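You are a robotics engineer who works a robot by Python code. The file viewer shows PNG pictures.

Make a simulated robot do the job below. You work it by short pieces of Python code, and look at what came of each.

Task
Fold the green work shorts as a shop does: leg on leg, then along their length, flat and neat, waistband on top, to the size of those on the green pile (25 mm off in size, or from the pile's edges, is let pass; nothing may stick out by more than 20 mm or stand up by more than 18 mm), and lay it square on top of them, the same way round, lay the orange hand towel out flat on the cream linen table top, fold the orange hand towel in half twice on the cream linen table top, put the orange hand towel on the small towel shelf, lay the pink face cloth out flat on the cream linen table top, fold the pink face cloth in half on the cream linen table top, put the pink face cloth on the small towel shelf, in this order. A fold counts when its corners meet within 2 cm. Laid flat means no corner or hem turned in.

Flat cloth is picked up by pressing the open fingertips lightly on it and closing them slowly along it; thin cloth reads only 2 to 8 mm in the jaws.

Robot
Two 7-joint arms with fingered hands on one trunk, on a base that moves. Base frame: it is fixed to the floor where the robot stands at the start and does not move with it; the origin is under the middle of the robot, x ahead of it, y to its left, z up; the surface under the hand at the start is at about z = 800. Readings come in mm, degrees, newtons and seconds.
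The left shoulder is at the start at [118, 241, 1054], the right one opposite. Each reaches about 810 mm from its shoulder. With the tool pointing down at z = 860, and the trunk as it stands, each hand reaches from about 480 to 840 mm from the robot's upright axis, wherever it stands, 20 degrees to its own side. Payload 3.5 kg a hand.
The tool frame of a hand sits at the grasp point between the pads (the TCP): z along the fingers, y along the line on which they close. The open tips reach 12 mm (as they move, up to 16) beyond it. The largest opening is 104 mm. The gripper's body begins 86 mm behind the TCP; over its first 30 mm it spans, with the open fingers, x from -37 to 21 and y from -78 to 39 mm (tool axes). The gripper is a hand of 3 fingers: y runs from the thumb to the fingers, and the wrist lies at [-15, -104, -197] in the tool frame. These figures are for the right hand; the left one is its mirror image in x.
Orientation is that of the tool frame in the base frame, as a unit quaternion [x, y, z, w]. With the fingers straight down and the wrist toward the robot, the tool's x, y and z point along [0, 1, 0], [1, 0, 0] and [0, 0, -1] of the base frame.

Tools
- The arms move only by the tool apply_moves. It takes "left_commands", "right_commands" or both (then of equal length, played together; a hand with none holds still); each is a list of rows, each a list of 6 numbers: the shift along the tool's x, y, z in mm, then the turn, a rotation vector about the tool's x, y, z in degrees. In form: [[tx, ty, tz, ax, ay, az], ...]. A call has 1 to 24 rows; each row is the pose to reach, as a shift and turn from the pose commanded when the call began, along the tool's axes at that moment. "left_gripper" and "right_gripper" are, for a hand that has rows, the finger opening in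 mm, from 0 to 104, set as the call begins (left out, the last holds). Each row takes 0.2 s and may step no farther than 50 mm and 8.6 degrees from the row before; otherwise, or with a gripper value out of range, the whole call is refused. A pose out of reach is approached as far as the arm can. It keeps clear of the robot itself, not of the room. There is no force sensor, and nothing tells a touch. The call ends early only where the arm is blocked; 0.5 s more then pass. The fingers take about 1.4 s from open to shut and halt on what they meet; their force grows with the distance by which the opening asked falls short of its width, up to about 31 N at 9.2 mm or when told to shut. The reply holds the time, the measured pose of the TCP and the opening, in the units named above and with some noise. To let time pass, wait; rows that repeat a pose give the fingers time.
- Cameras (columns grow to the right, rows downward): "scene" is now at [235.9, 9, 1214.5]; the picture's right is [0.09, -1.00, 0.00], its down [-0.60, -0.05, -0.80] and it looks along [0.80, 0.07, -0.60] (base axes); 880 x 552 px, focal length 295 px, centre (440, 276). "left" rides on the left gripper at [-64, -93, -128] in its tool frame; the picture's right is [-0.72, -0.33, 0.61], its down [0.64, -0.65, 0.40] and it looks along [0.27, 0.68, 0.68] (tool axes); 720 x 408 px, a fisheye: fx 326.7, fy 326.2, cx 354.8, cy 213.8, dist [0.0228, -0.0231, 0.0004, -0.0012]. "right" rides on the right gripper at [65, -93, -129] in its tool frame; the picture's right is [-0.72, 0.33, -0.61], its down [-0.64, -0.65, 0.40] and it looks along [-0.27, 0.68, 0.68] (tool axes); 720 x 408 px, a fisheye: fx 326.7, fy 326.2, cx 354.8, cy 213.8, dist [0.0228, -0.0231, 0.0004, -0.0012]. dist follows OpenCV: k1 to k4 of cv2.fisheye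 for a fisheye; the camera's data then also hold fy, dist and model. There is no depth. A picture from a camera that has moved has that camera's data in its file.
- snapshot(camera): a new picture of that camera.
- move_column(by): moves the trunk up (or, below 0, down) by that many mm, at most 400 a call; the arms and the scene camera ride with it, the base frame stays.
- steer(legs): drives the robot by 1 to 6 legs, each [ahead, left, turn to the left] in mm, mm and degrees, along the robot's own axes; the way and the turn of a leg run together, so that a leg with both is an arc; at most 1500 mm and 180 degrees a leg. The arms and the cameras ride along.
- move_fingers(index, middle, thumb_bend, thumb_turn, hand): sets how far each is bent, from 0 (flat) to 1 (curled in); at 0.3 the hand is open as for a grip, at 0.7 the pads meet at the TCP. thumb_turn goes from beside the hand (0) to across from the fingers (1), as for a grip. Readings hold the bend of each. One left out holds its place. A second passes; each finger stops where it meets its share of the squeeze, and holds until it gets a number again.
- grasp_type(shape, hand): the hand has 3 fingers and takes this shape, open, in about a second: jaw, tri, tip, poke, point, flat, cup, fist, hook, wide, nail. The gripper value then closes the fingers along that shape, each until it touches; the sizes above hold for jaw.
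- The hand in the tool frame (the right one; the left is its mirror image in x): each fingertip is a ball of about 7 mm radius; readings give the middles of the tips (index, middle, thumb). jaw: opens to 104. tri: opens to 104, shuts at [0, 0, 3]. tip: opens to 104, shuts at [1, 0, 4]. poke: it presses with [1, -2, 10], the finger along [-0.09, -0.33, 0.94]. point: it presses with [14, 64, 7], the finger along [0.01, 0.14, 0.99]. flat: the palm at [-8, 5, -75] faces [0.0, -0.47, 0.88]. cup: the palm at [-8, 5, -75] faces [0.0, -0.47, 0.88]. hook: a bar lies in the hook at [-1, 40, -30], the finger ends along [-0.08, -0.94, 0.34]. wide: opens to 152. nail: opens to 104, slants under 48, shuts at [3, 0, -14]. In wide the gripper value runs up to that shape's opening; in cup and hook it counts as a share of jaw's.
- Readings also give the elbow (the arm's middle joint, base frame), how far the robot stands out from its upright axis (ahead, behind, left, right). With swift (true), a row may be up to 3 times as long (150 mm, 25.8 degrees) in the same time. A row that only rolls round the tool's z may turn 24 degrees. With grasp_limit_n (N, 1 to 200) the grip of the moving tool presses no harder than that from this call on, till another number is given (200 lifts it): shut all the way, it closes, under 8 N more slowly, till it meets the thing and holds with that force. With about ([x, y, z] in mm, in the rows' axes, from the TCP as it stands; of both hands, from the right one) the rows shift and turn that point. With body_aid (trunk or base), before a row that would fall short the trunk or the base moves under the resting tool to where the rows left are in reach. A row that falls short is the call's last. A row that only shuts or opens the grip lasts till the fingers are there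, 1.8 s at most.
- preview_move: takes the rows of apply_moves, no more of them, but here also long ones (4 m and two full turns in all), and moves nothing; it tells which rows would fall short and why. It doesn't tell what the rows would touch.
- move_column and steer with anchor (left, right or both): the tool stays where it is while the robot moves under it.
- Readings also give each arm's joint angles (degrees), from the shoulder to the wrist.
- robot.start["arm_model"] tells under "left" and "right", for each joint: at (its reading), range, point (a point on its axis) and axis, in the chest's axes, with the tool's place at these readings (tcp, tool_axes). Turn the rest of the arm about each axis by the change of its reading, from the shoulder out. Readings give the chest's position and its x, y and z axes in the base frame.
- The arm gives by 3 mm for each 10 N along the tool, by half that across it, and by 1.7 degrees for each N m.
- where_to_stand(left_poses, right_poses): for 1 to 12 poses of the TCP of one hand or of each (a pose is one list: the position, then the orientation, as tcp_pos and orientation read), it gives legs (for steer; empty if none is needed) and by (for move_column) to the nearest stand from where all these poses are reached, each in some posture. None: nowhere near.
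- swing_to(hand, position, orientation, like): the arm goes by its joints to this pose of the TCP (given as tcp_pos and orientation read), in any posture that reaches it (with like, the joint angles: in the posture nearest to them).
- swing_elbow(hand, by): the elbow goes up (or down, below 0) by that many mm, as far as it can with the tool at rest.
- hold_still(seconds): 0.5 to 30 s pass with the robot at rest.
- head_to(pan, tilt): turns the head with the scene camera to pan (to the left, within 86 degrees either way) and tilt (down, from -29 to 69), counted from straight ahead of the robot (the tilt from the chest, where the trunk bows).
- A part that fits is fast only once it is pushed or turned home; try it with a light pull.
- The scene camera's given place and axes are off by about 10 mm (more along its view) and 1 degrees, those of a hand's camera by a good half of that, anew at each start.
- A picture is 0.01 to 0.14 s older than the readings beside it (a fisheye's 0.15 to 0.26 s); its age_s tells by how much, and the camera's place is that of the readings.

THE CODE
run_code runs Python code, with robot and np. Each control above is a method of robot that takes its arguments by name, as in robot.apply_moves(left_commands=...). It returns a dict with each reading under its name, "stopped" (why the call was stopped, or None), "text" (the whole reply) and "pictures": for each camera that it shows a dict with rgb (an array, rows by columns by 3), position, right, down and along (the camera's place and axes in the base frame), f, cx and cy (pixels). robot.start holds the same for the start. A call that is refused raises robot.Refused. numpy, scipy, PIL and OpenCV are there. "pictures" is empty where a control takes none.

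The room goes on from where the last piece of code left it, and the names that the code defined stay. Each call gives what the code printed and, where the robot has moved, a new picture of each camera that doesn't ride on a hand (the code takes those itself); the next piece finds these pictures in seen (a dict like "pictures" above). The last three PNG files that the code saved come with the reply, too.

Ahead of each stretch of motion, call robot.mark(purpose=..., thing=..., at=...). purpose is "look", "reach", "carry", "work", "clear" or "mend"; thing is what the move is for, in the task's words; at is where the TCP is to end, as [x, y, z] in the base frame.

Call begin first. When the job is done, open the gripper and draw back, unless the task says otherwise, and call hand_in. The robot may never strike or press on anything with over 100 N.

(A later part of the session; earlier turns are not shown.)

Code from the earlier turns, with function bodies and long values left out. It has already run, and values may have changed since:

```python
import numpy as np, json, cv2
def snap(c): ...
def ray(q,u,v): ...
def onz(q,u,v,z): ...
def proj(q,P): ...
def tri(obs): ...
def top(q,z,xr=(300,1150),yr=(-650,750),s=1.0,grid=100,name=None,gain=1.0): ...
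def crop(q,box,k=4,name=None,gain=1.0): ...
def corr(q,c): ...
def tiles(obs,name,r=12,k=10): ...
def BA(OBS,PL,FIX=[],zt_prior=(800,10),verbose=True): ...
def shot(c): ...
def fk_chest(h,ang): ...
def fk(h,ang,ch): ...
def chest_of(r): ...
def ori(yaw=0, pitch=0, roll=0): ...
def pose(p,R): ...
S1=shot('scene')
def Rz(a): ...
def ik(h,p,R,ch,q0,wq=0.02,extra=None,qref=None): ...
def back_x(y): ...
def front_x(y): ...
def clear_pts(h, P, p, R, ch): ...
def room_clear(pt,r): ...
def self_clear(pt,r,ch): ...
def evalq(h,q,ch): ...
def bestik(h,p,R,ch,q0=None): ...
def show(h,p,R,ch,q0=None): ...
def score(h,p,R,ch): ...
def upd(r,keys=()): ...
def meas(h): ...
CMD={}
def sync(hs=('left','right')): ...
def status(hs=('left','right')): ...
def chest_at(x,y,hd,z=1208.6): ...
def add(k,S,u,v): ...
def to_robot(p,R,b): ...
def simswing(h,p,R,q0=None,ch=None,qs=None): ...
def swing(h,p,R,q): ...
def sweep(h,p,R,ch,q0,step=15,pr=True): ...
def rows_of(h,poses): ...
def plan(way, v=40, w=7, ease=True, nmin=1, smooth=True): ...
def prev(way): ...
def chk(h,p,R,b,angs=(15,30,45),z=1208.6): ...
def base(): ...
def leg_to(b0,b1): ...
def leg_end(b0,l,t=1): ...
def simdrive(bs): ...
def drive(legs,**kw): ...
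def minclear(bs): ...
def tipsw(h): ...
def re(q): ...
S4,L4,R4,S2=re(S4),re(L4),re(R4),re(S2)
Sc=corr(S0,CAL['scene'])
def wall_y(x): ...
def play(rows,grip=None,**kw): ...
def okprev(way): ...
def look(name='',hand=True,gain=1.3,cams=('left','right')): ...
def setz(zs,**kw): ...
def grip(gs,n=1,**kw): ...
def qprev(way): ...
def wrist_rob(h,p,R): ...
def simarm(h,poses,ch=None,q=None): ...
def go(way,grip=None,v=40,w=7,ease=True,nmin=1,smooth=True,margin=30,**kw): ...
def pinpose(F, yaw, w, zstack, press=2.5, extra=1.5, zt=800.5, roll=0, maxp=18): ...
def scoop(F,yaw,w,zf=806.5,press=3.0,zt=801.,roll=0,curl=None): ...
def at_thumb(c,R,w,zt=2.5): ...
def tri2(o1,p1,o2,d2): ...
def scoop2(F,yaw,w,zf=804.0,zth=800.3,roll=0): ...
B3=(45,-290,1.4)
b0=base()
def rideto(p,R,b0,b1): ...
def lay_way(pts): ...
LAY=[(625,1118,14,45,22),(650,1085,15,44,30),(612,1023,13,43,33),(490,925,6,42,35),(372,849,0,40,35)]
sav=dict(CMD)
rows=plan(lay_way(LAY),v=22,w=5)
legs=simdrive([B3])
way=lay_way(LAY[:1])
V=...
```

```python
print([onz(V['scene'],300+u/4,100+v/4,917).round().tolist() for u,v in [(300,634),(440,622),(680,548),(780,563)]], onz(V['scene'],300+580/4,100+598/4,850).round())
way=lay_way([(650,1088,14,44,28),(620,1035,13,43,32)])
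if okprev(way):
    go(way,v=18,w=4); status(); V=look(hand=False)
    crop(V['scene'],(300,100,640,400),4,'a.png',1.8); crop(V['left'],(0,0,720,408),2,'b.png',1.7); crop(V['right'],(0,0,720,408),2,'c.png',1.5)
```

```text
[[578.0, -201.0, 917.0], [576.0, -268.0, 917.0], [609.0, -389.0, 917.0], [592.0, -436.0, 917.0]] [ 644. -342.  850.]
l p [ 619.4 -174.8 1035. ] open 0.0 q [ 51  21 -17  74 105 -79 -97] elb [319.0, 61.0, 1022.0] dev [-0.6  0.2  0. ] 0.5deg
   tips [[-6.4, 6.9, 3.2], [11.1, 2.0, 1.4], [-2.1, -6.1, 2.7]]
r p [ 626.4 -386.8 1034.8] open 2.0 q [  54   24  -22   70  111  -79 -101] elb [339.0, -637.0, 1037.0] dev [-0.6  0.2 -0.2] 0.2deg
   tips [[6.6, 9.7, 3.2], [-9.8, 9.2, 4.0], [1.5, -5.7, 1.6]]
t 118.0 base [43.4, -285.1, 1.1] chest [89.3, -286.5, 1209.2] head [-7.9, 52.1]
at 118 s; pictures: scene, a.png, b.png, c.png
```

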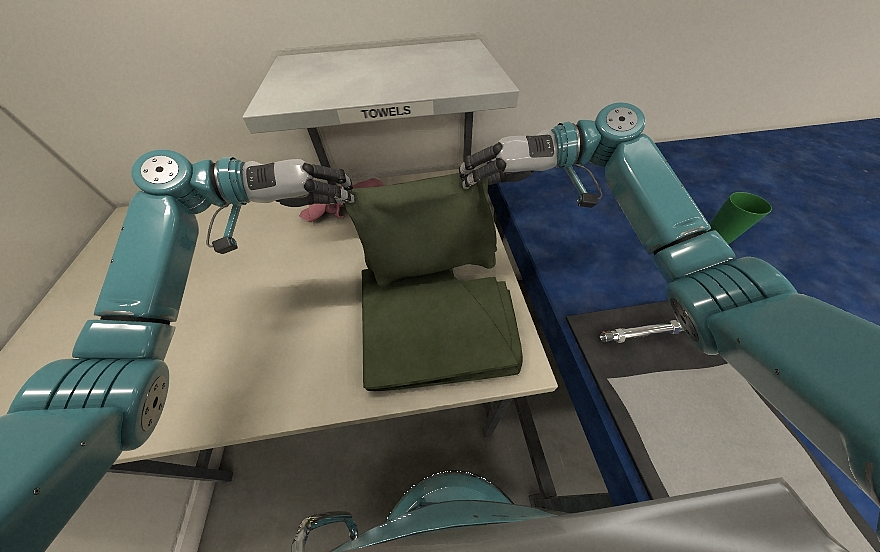

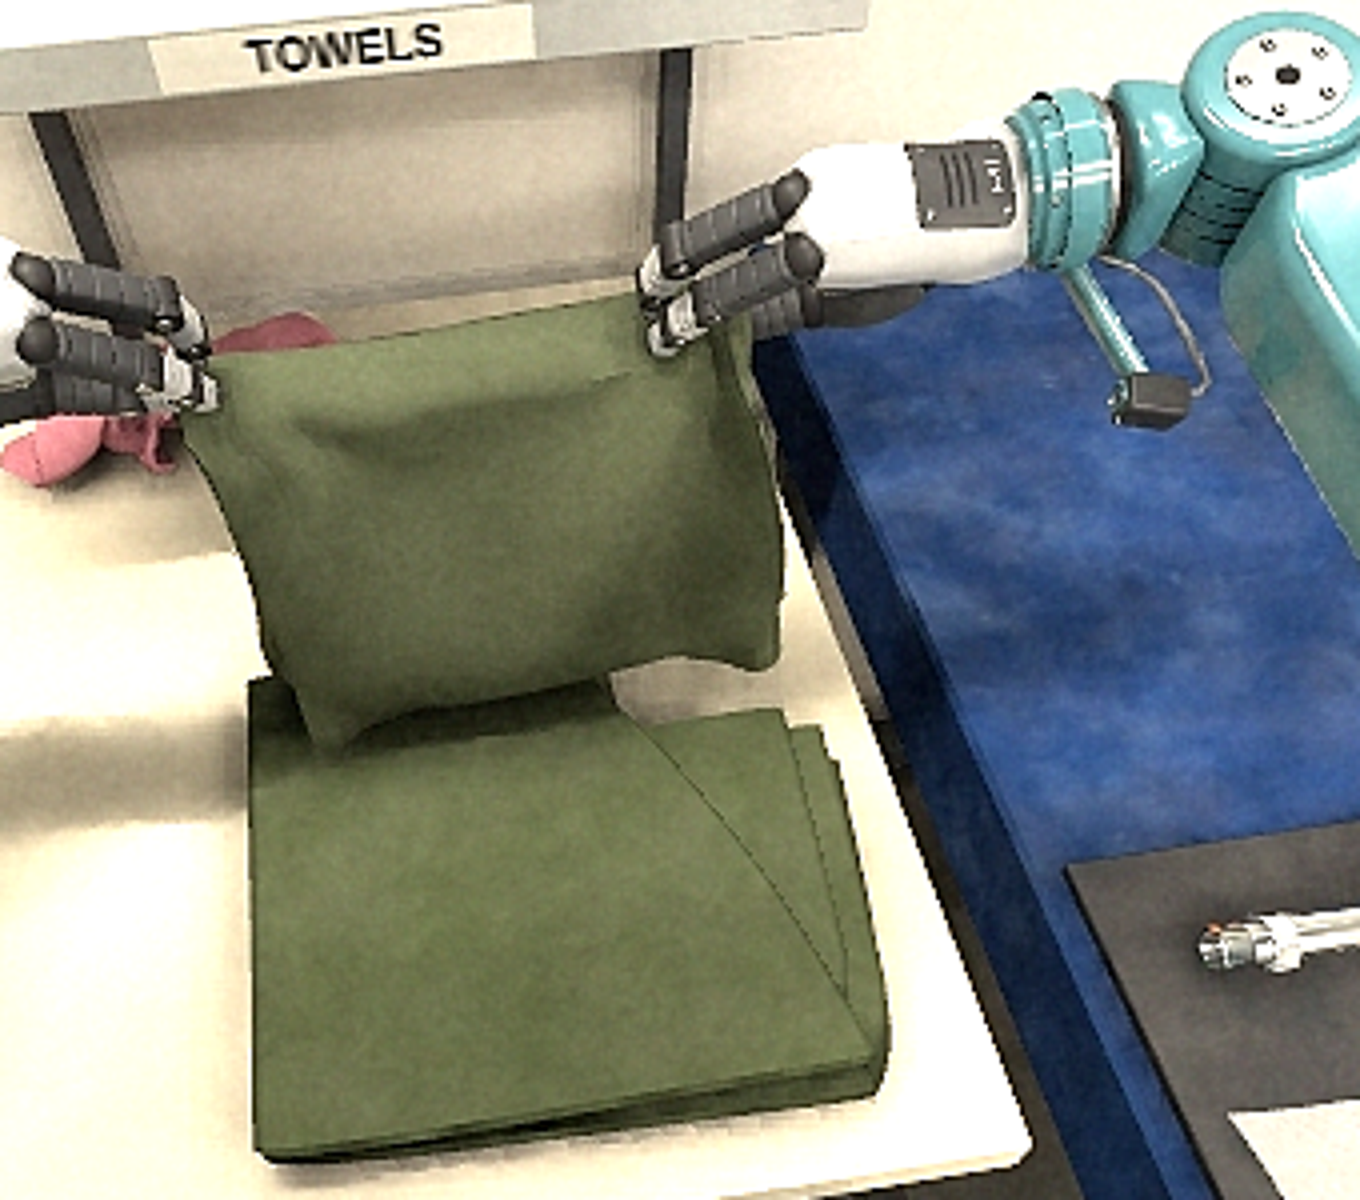

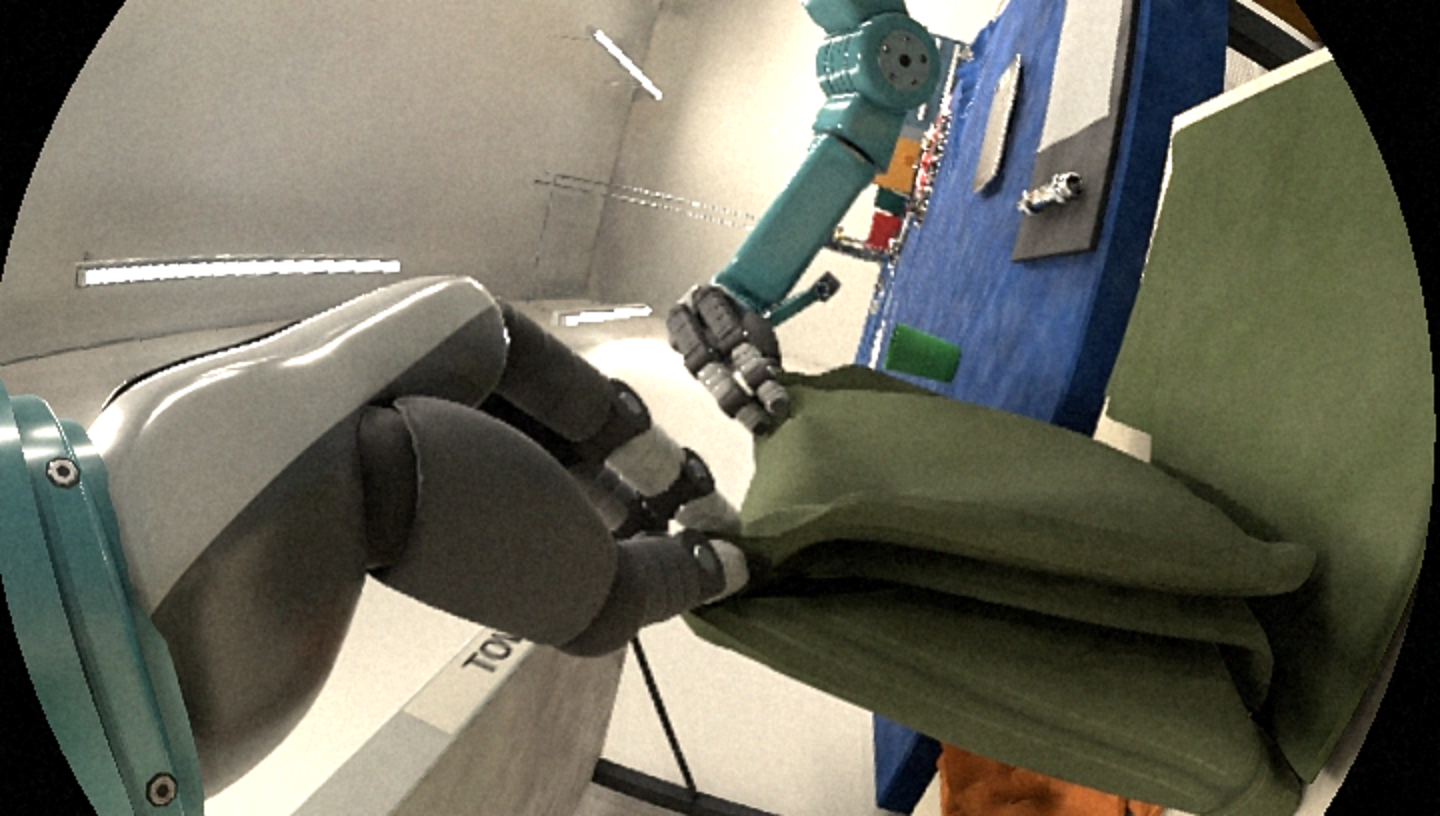

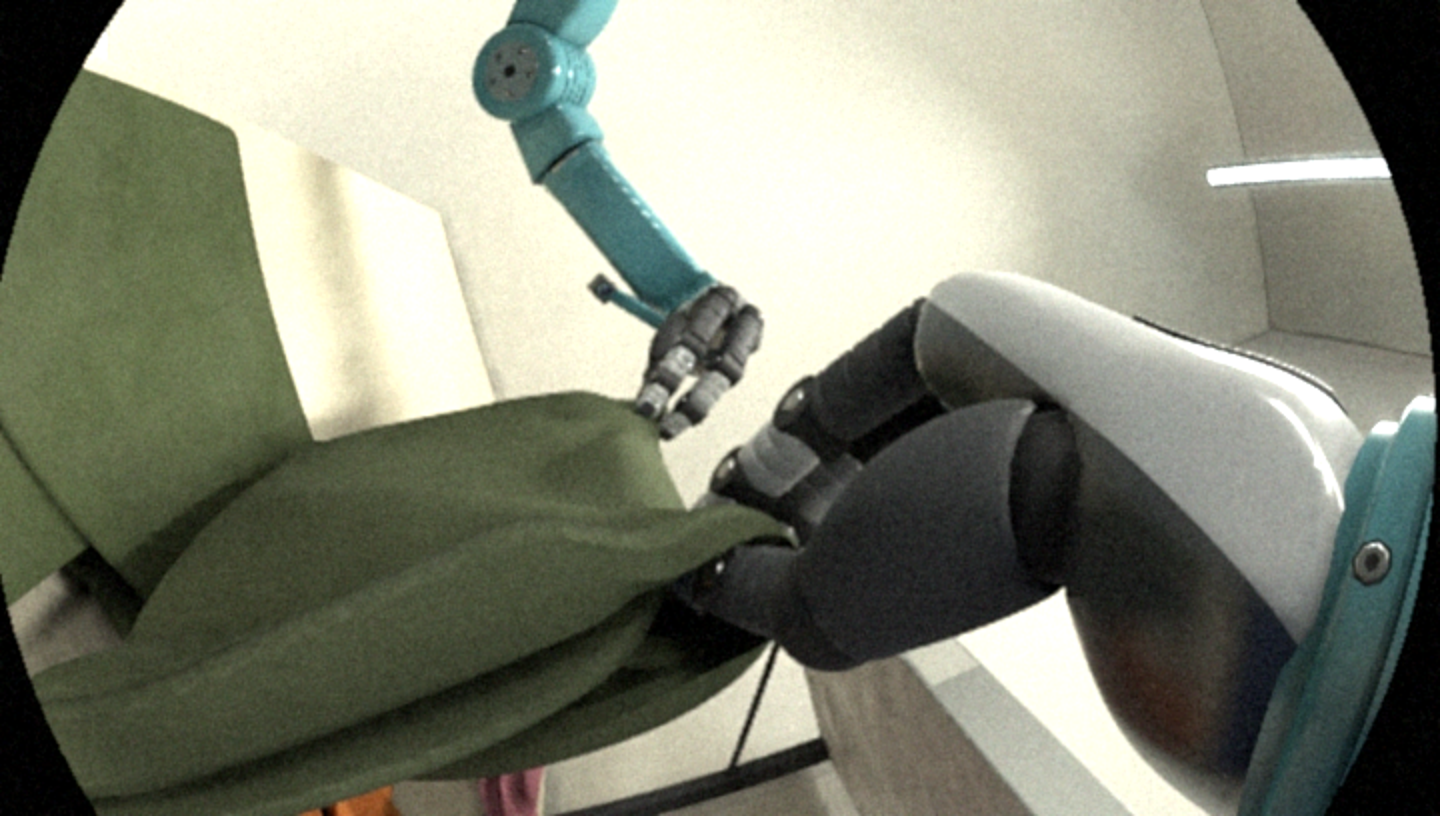

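```python
print([onz(V['scene'],300+u/4,100+v/4,834).round().tolist() for u,v in [(325,752),(440,708),(680,657),(765,670)]])
way=lay_way([(615,1018,12,43,33),(575,985,10,43,34),(520,945,7,42,35)])
if okprev(way):
    go(way,v=16,w=4); status(); V=look(hand=False)
    crop(V['scene'],(300,130,640,430),4,'a.png',1.8); crop(V['left'],(0,0,720,408),2,'b.png',1.7); crop(V['right'],(0,0,720,408),2,'c.png',1.5)
```

```text
[[568.0, -197.0, 834.0], [589.0, -259.0, 834.0], [607.0, -393.0, 834.0], [591.0, -438.0, 834.0]]
l p [ 519.8 -181.2  945.3] open 0.0 q [  26   27  -14   97  104  -71 -103] elb [214.0, 85.0, 956.0] dev [-0.2 -0.2  0.3] 0.1deg
   tips [[-6.4, 6.9, 3.2], [11.1, 2.0, 1.4], [-2.1, -6.1, 2.7]]
r p [ 527.1 -393.1  945.1] open 2.0 q [  28   30  -16   94  110  -72 -107] elb [235.0, -670.0, 968.0] dev [ 0.1 -0.1  0.1] 0.3deg
   tips [[6.6, 9.7, 3.2], [-9.8, 9.2, 4.0], [1.5, -5.7, 1.6]]
t 121.5 base [43.4, -285.1, 1.1] chest [89.3, -286.6, 1208.7] head [-7.9, 52.1]
at 122 s; pictures: scene, a.png, b.png, c.png
```

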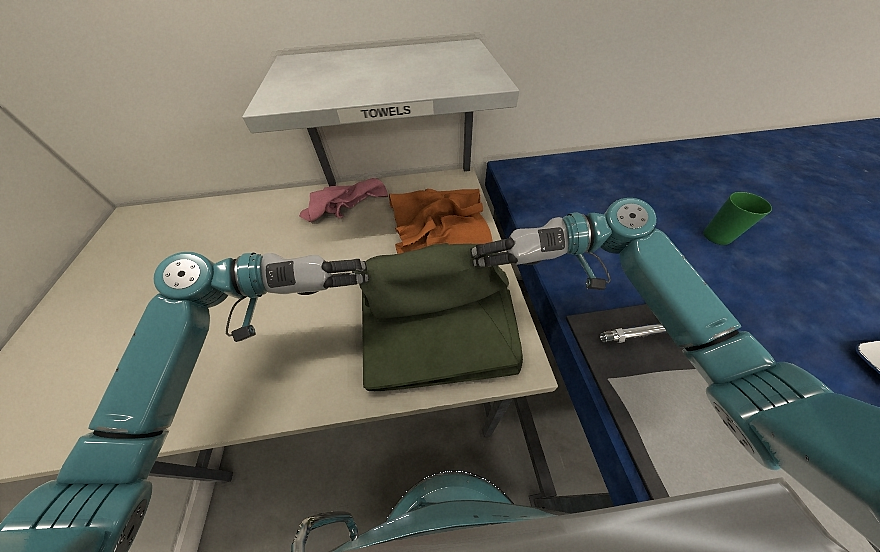

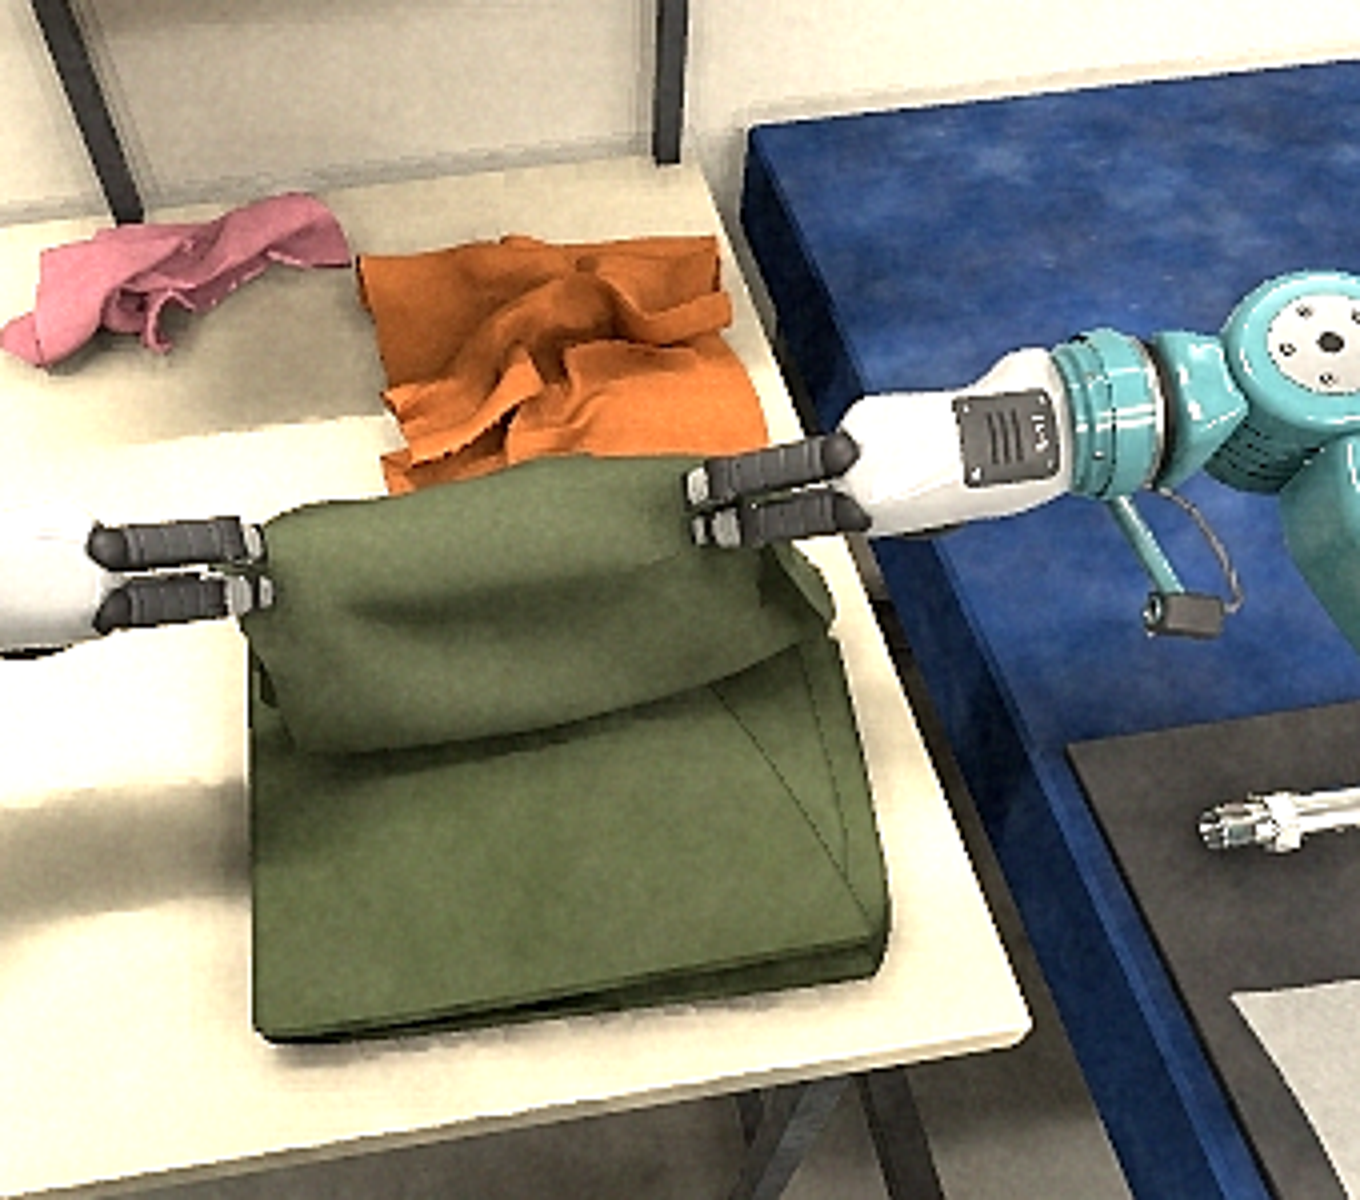

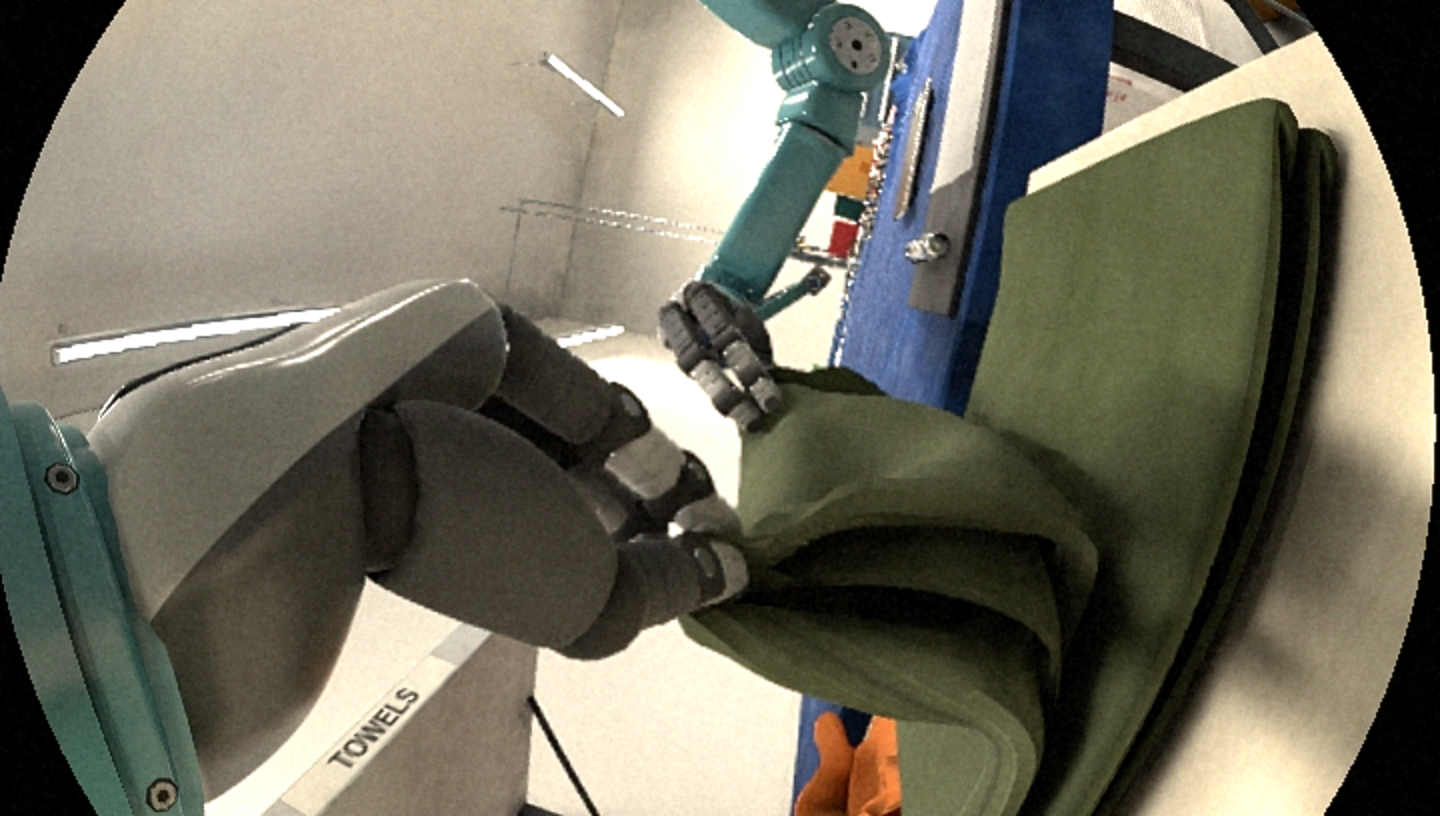

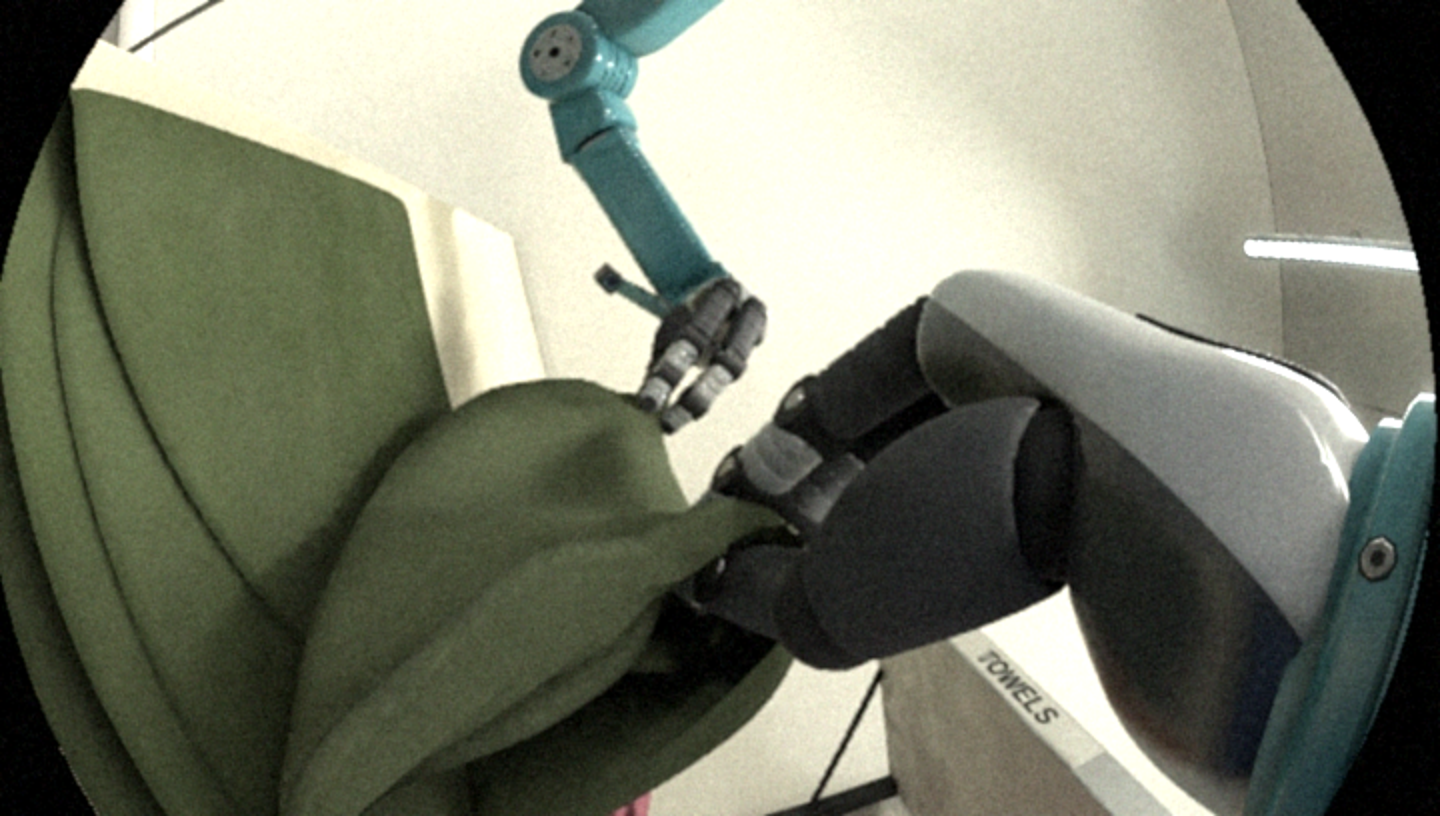

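```python
way=lay_way([(450,895,3,41,35),(392,862,0,40,35)])
if okprev(way):
    go(way,v=16,w=4); status(); V=look(hand=False)
    top(V['scene'],838,name='a.png',gain=1.6,yr=(-560,-100),xr=(300,750),s=2.4,grid=50); crop(V['left'],(0,0,720,408),2,'b.png',1.7); crop(V['right'],(0,0,720,408),2,'c.png',1.5)
```

```text
l p [ 391.5 -187.7  862.4] open 0.0 q [  -4   29  -10  113  101  -64 -115] elb [79.0, 95.0, 939.0] dev [-0.5  0.3  0.4] 0.3deg
   tips [[-6.4, 6.9, 3.2], [11.1, 2.0, 1.4], [-2.1, -6.1, 2.7]]
r p [ 399.1 -400.4  862.5] open 2.0 q [  -2   35  -11  110  109  -64 -118] elb [105.0, -696.0, 955.0] dev [ 0.1 -0.4  0.5] 0.2deg
   tips [[6.6, 9.7, 3.2], [-9.8, 9.2, 4.0], [1.5, -5.7, 1.6]]
t 124.5 base [43.4, -285.1, 1.1] chest [89.4, -286.5, 1208.7] head [-7.9, 52.1]
at 125 s; pictures: scene, a.png, b.png, c.png
```

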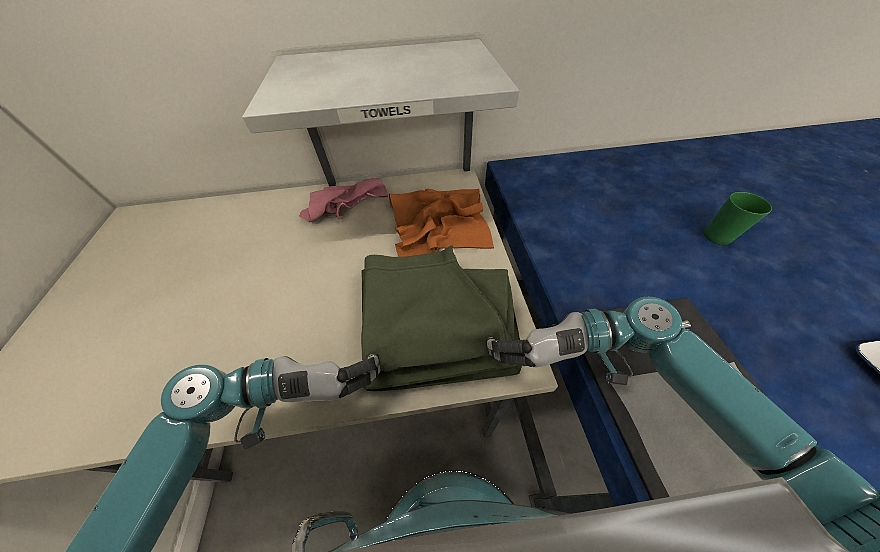

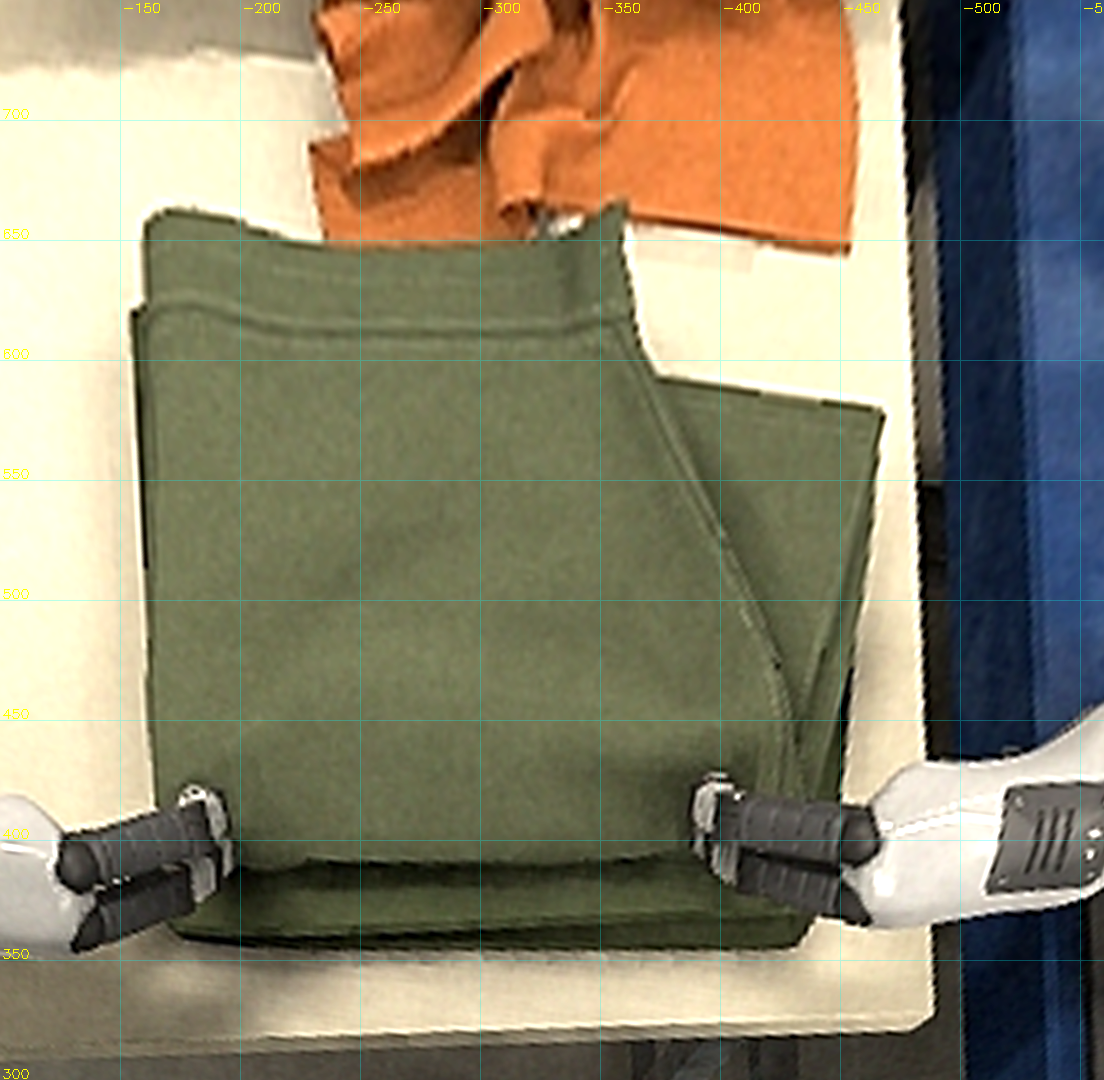

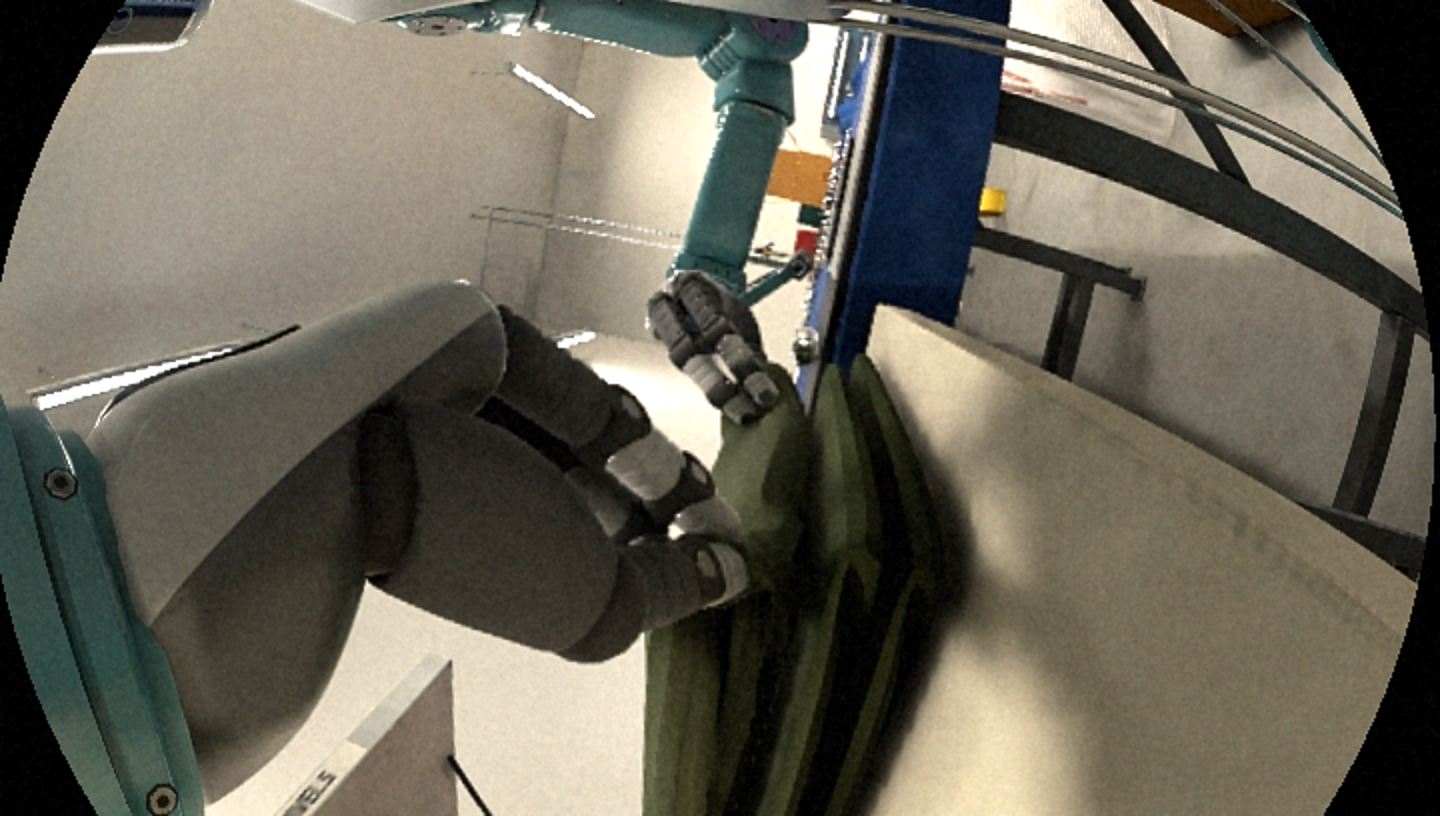

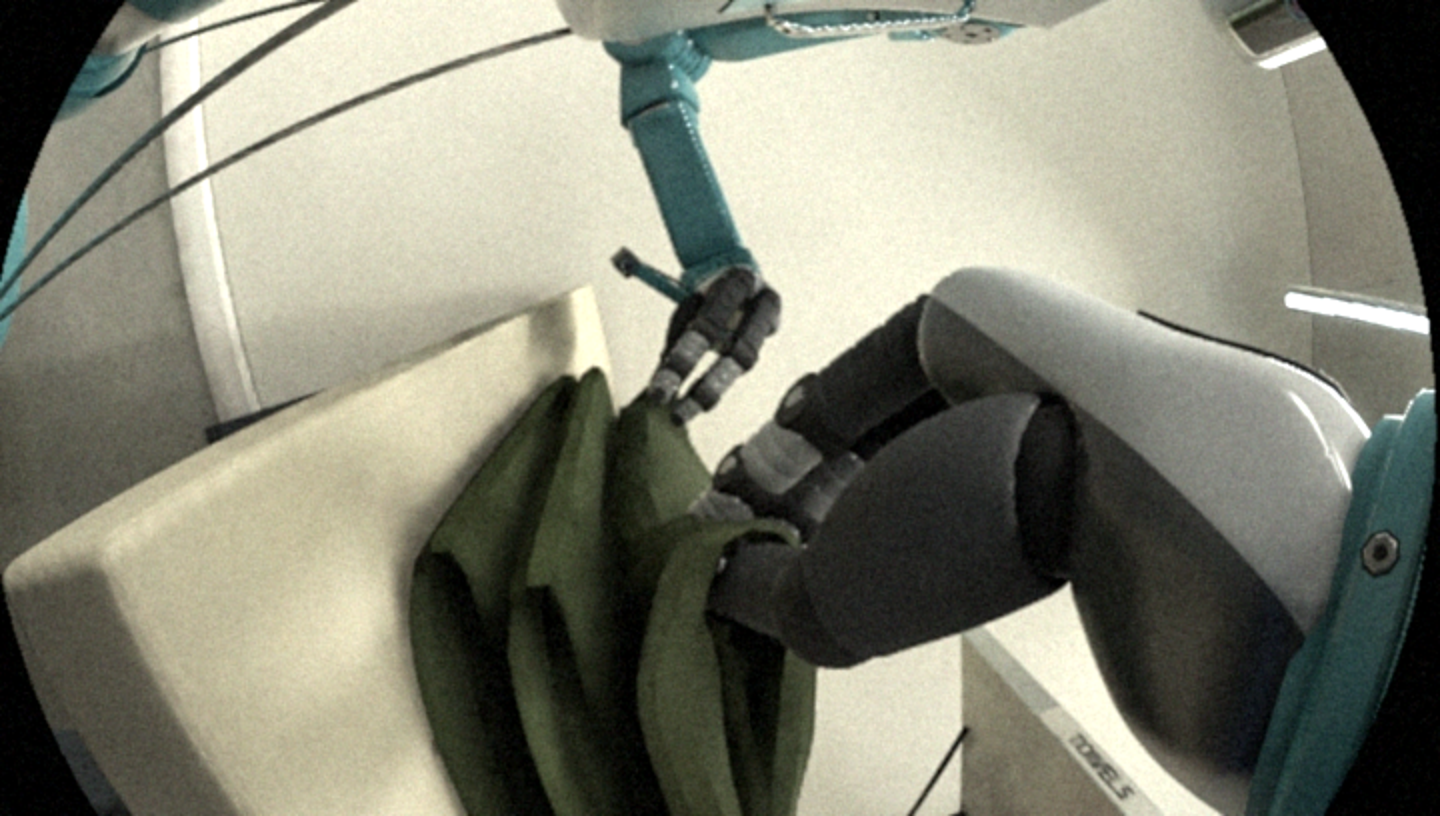

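```python
way={'left':[([373,-182,857],ori(-86,40,35))],'right':[([391,-393.5,857],ori(94,40,-35))]}
if okprev(way):
    go(way,v=6); status(); V=look(hand=False)
    top(V['scene'],838,name='a.png',gain=1.6,yr=(-560,-100),xr=(300,750),s=2.4,grid=50); crop(V['left'],(200,100,620,408),3,'b.png',2.2); crop(V['right'],(100,100,520,408),3,'c.png',2.0)
```

```text
l p [ 373.2 -182.3  857.8] open 0.0 q [  -9   29   -8  116  102  -62 -116] elb [55.0, 97.0, 944.0] dev [ 0.2 -0.3  0.8] 0.4deg
   tips [[-6.4, 6.9, 3.2], [11.1, 2.0, 1.4], [-2.1, -6.1, 2.7]]
r p [ 390.8 -393.9  857. ] open 2.0 q [  -2   35  -12  110  108  -65 -119] elb [105.0, -694.0, 954.0] dev [-0.2 -0.4  0. ] 0.3deg
   tips [[6.6, 9.7, 3.2], [-10.3, 7.9, 3.4], [1.5, -5.7, 1.6]]
t 126.0 base [43.4, -285.1, 1.1] chest [89.5, -286.7, 1208.7] head [-7.9, 52.1]
at 126 s; pictures: scene, a.png, b.png, c.png
```

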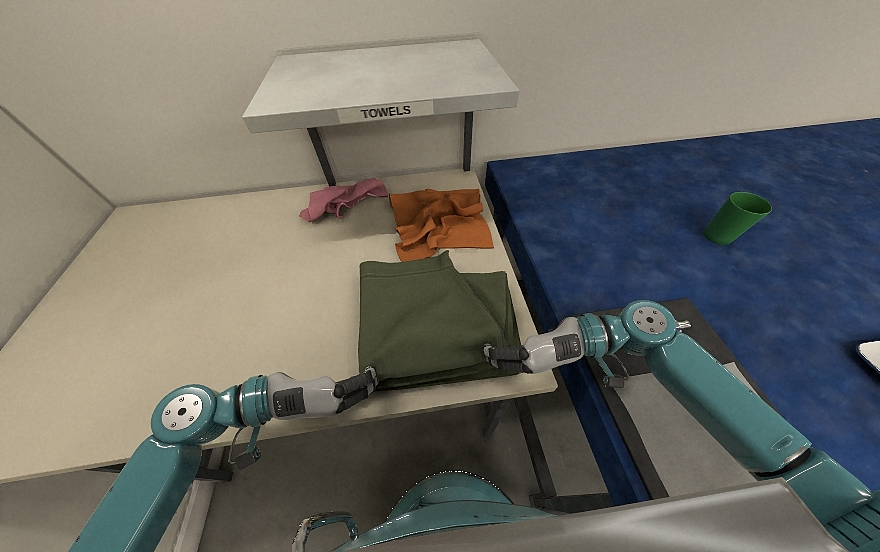

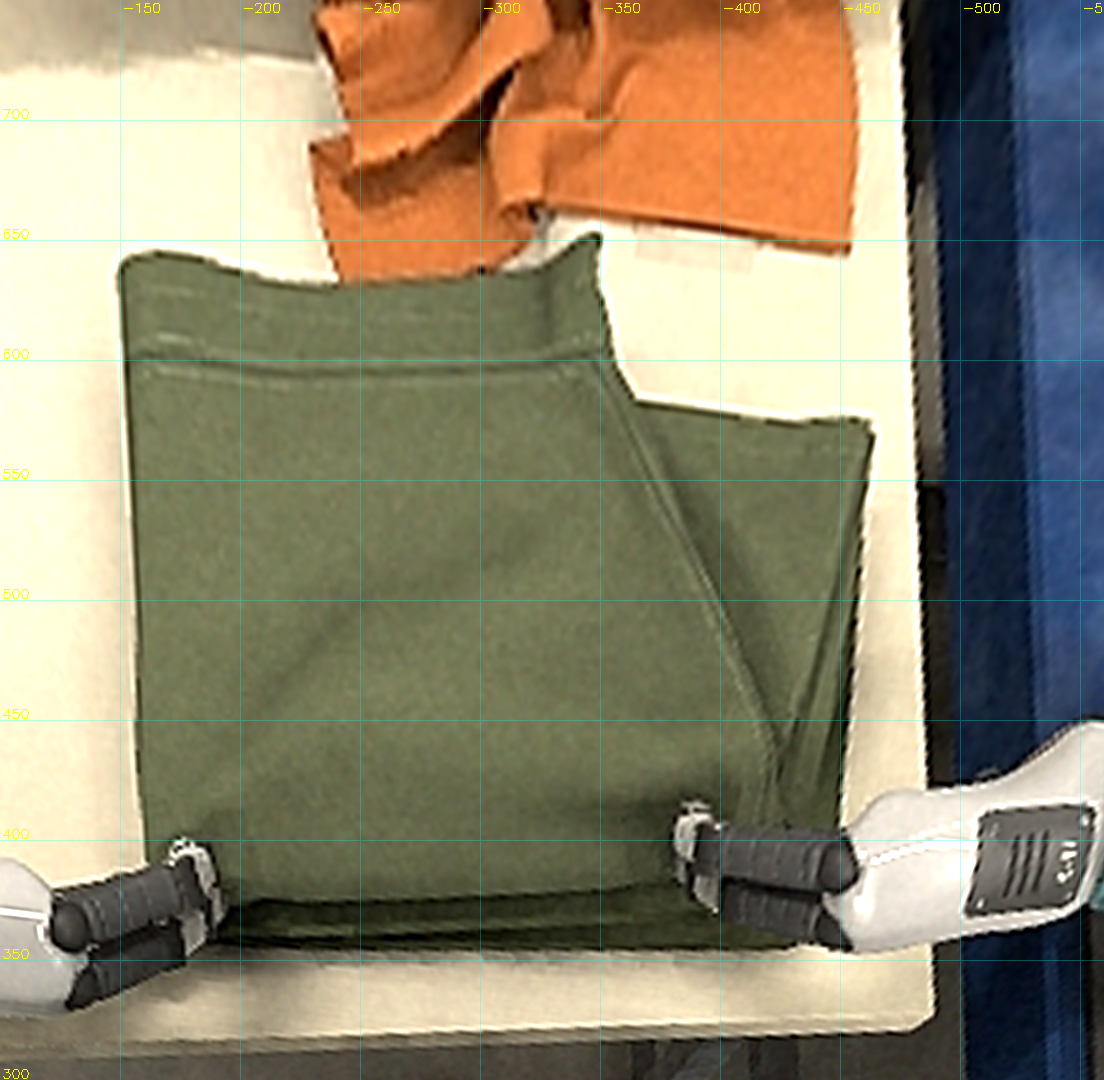

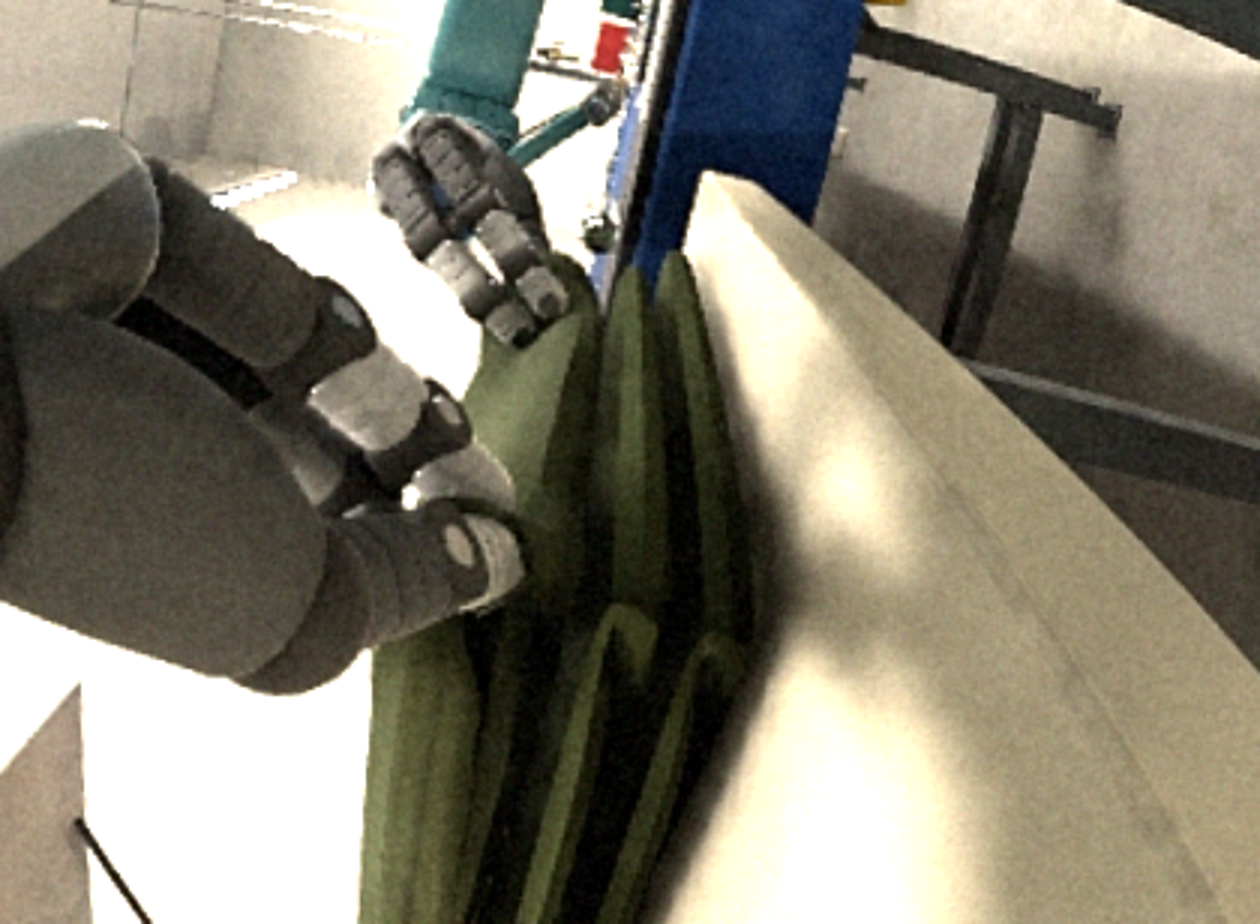

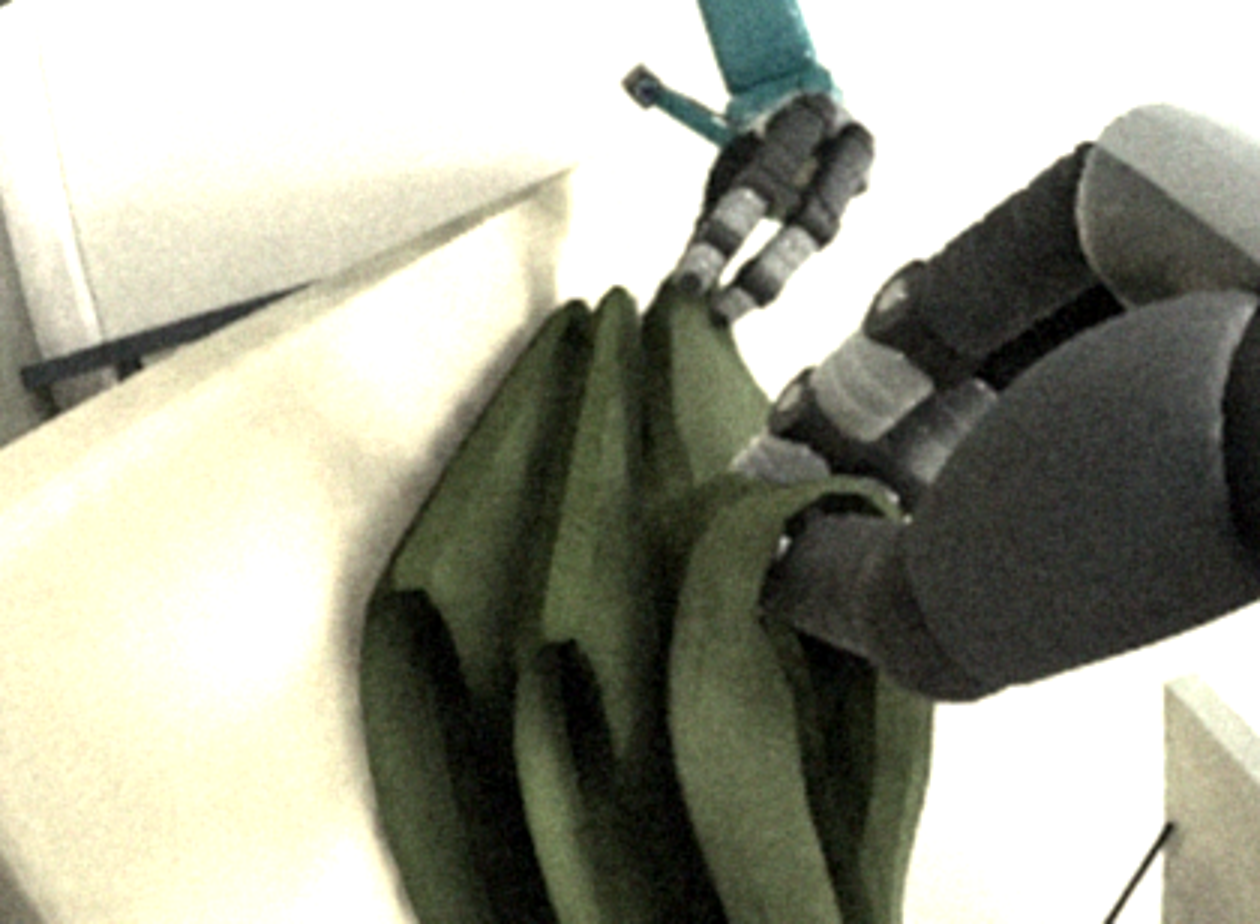

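```python
robot.mark(purpose='clear',thing='green work shorts on the green pile',at=[385,-480,875])
pl,Rl=CMD['left']; pr_,Rr=CMD['right']
play({'left':[(pl+[0,1,1],Rl)]*2,'right':[(pr_+[0,-1,1],Rr)]*2},grip={'left':18,'right':18})
way={'left':[(pl+[0,35,2],Rl),(pl+[2,75,12],Rl)],'right':[(pr_+[2,-45,2],Rr),(pr_+[4,-90,12],Rr)]}
if okprev(way):
    go(way,v=14); status(); V=look(hand=False)
    top(V['scene'],842,name='a.png',gain=1.6,yr=(-560,-100),xr=(300,750),s=2.4,grid=50); crop(V['left'],(200,60,620,408),3,'b.png',2.0); crop(V['right'],(100,60,520,408),3,'c.png',1.8)
```

```text
l p [ 374.7 -106.8  869.2] open 19.8 q [ -12   36    2  112  113  -69 -121] elb [49.0, 131.0, 967.0] dev [-0.3  0.2  0.2] 0.3deg
   tips [[-5.8, 15.8, 4.5], [10.8, 16.9, 3.4], [0.1, -17.4, 3.1]]
r p [ 394.4 -483.7  869.1] open 18.5 q [  -5   42   -1  104  120  -74 -126] elb [98.0, -730.0, 983.0] dev [-0.6 -0.2  0.1] 0.3deg
   tips [[6.1, 15.9, 4.0], [-11.2, 15.7, 4.5], [-0.2, -16.8, 3.4]]
t 129.0 base [43.4, -285.1, 1.1] chest [89.1, -286.6, 1209.3] head [-7.9, 52.1]
at 129 s; pictures: scene, a.png, b.png, c.png
```

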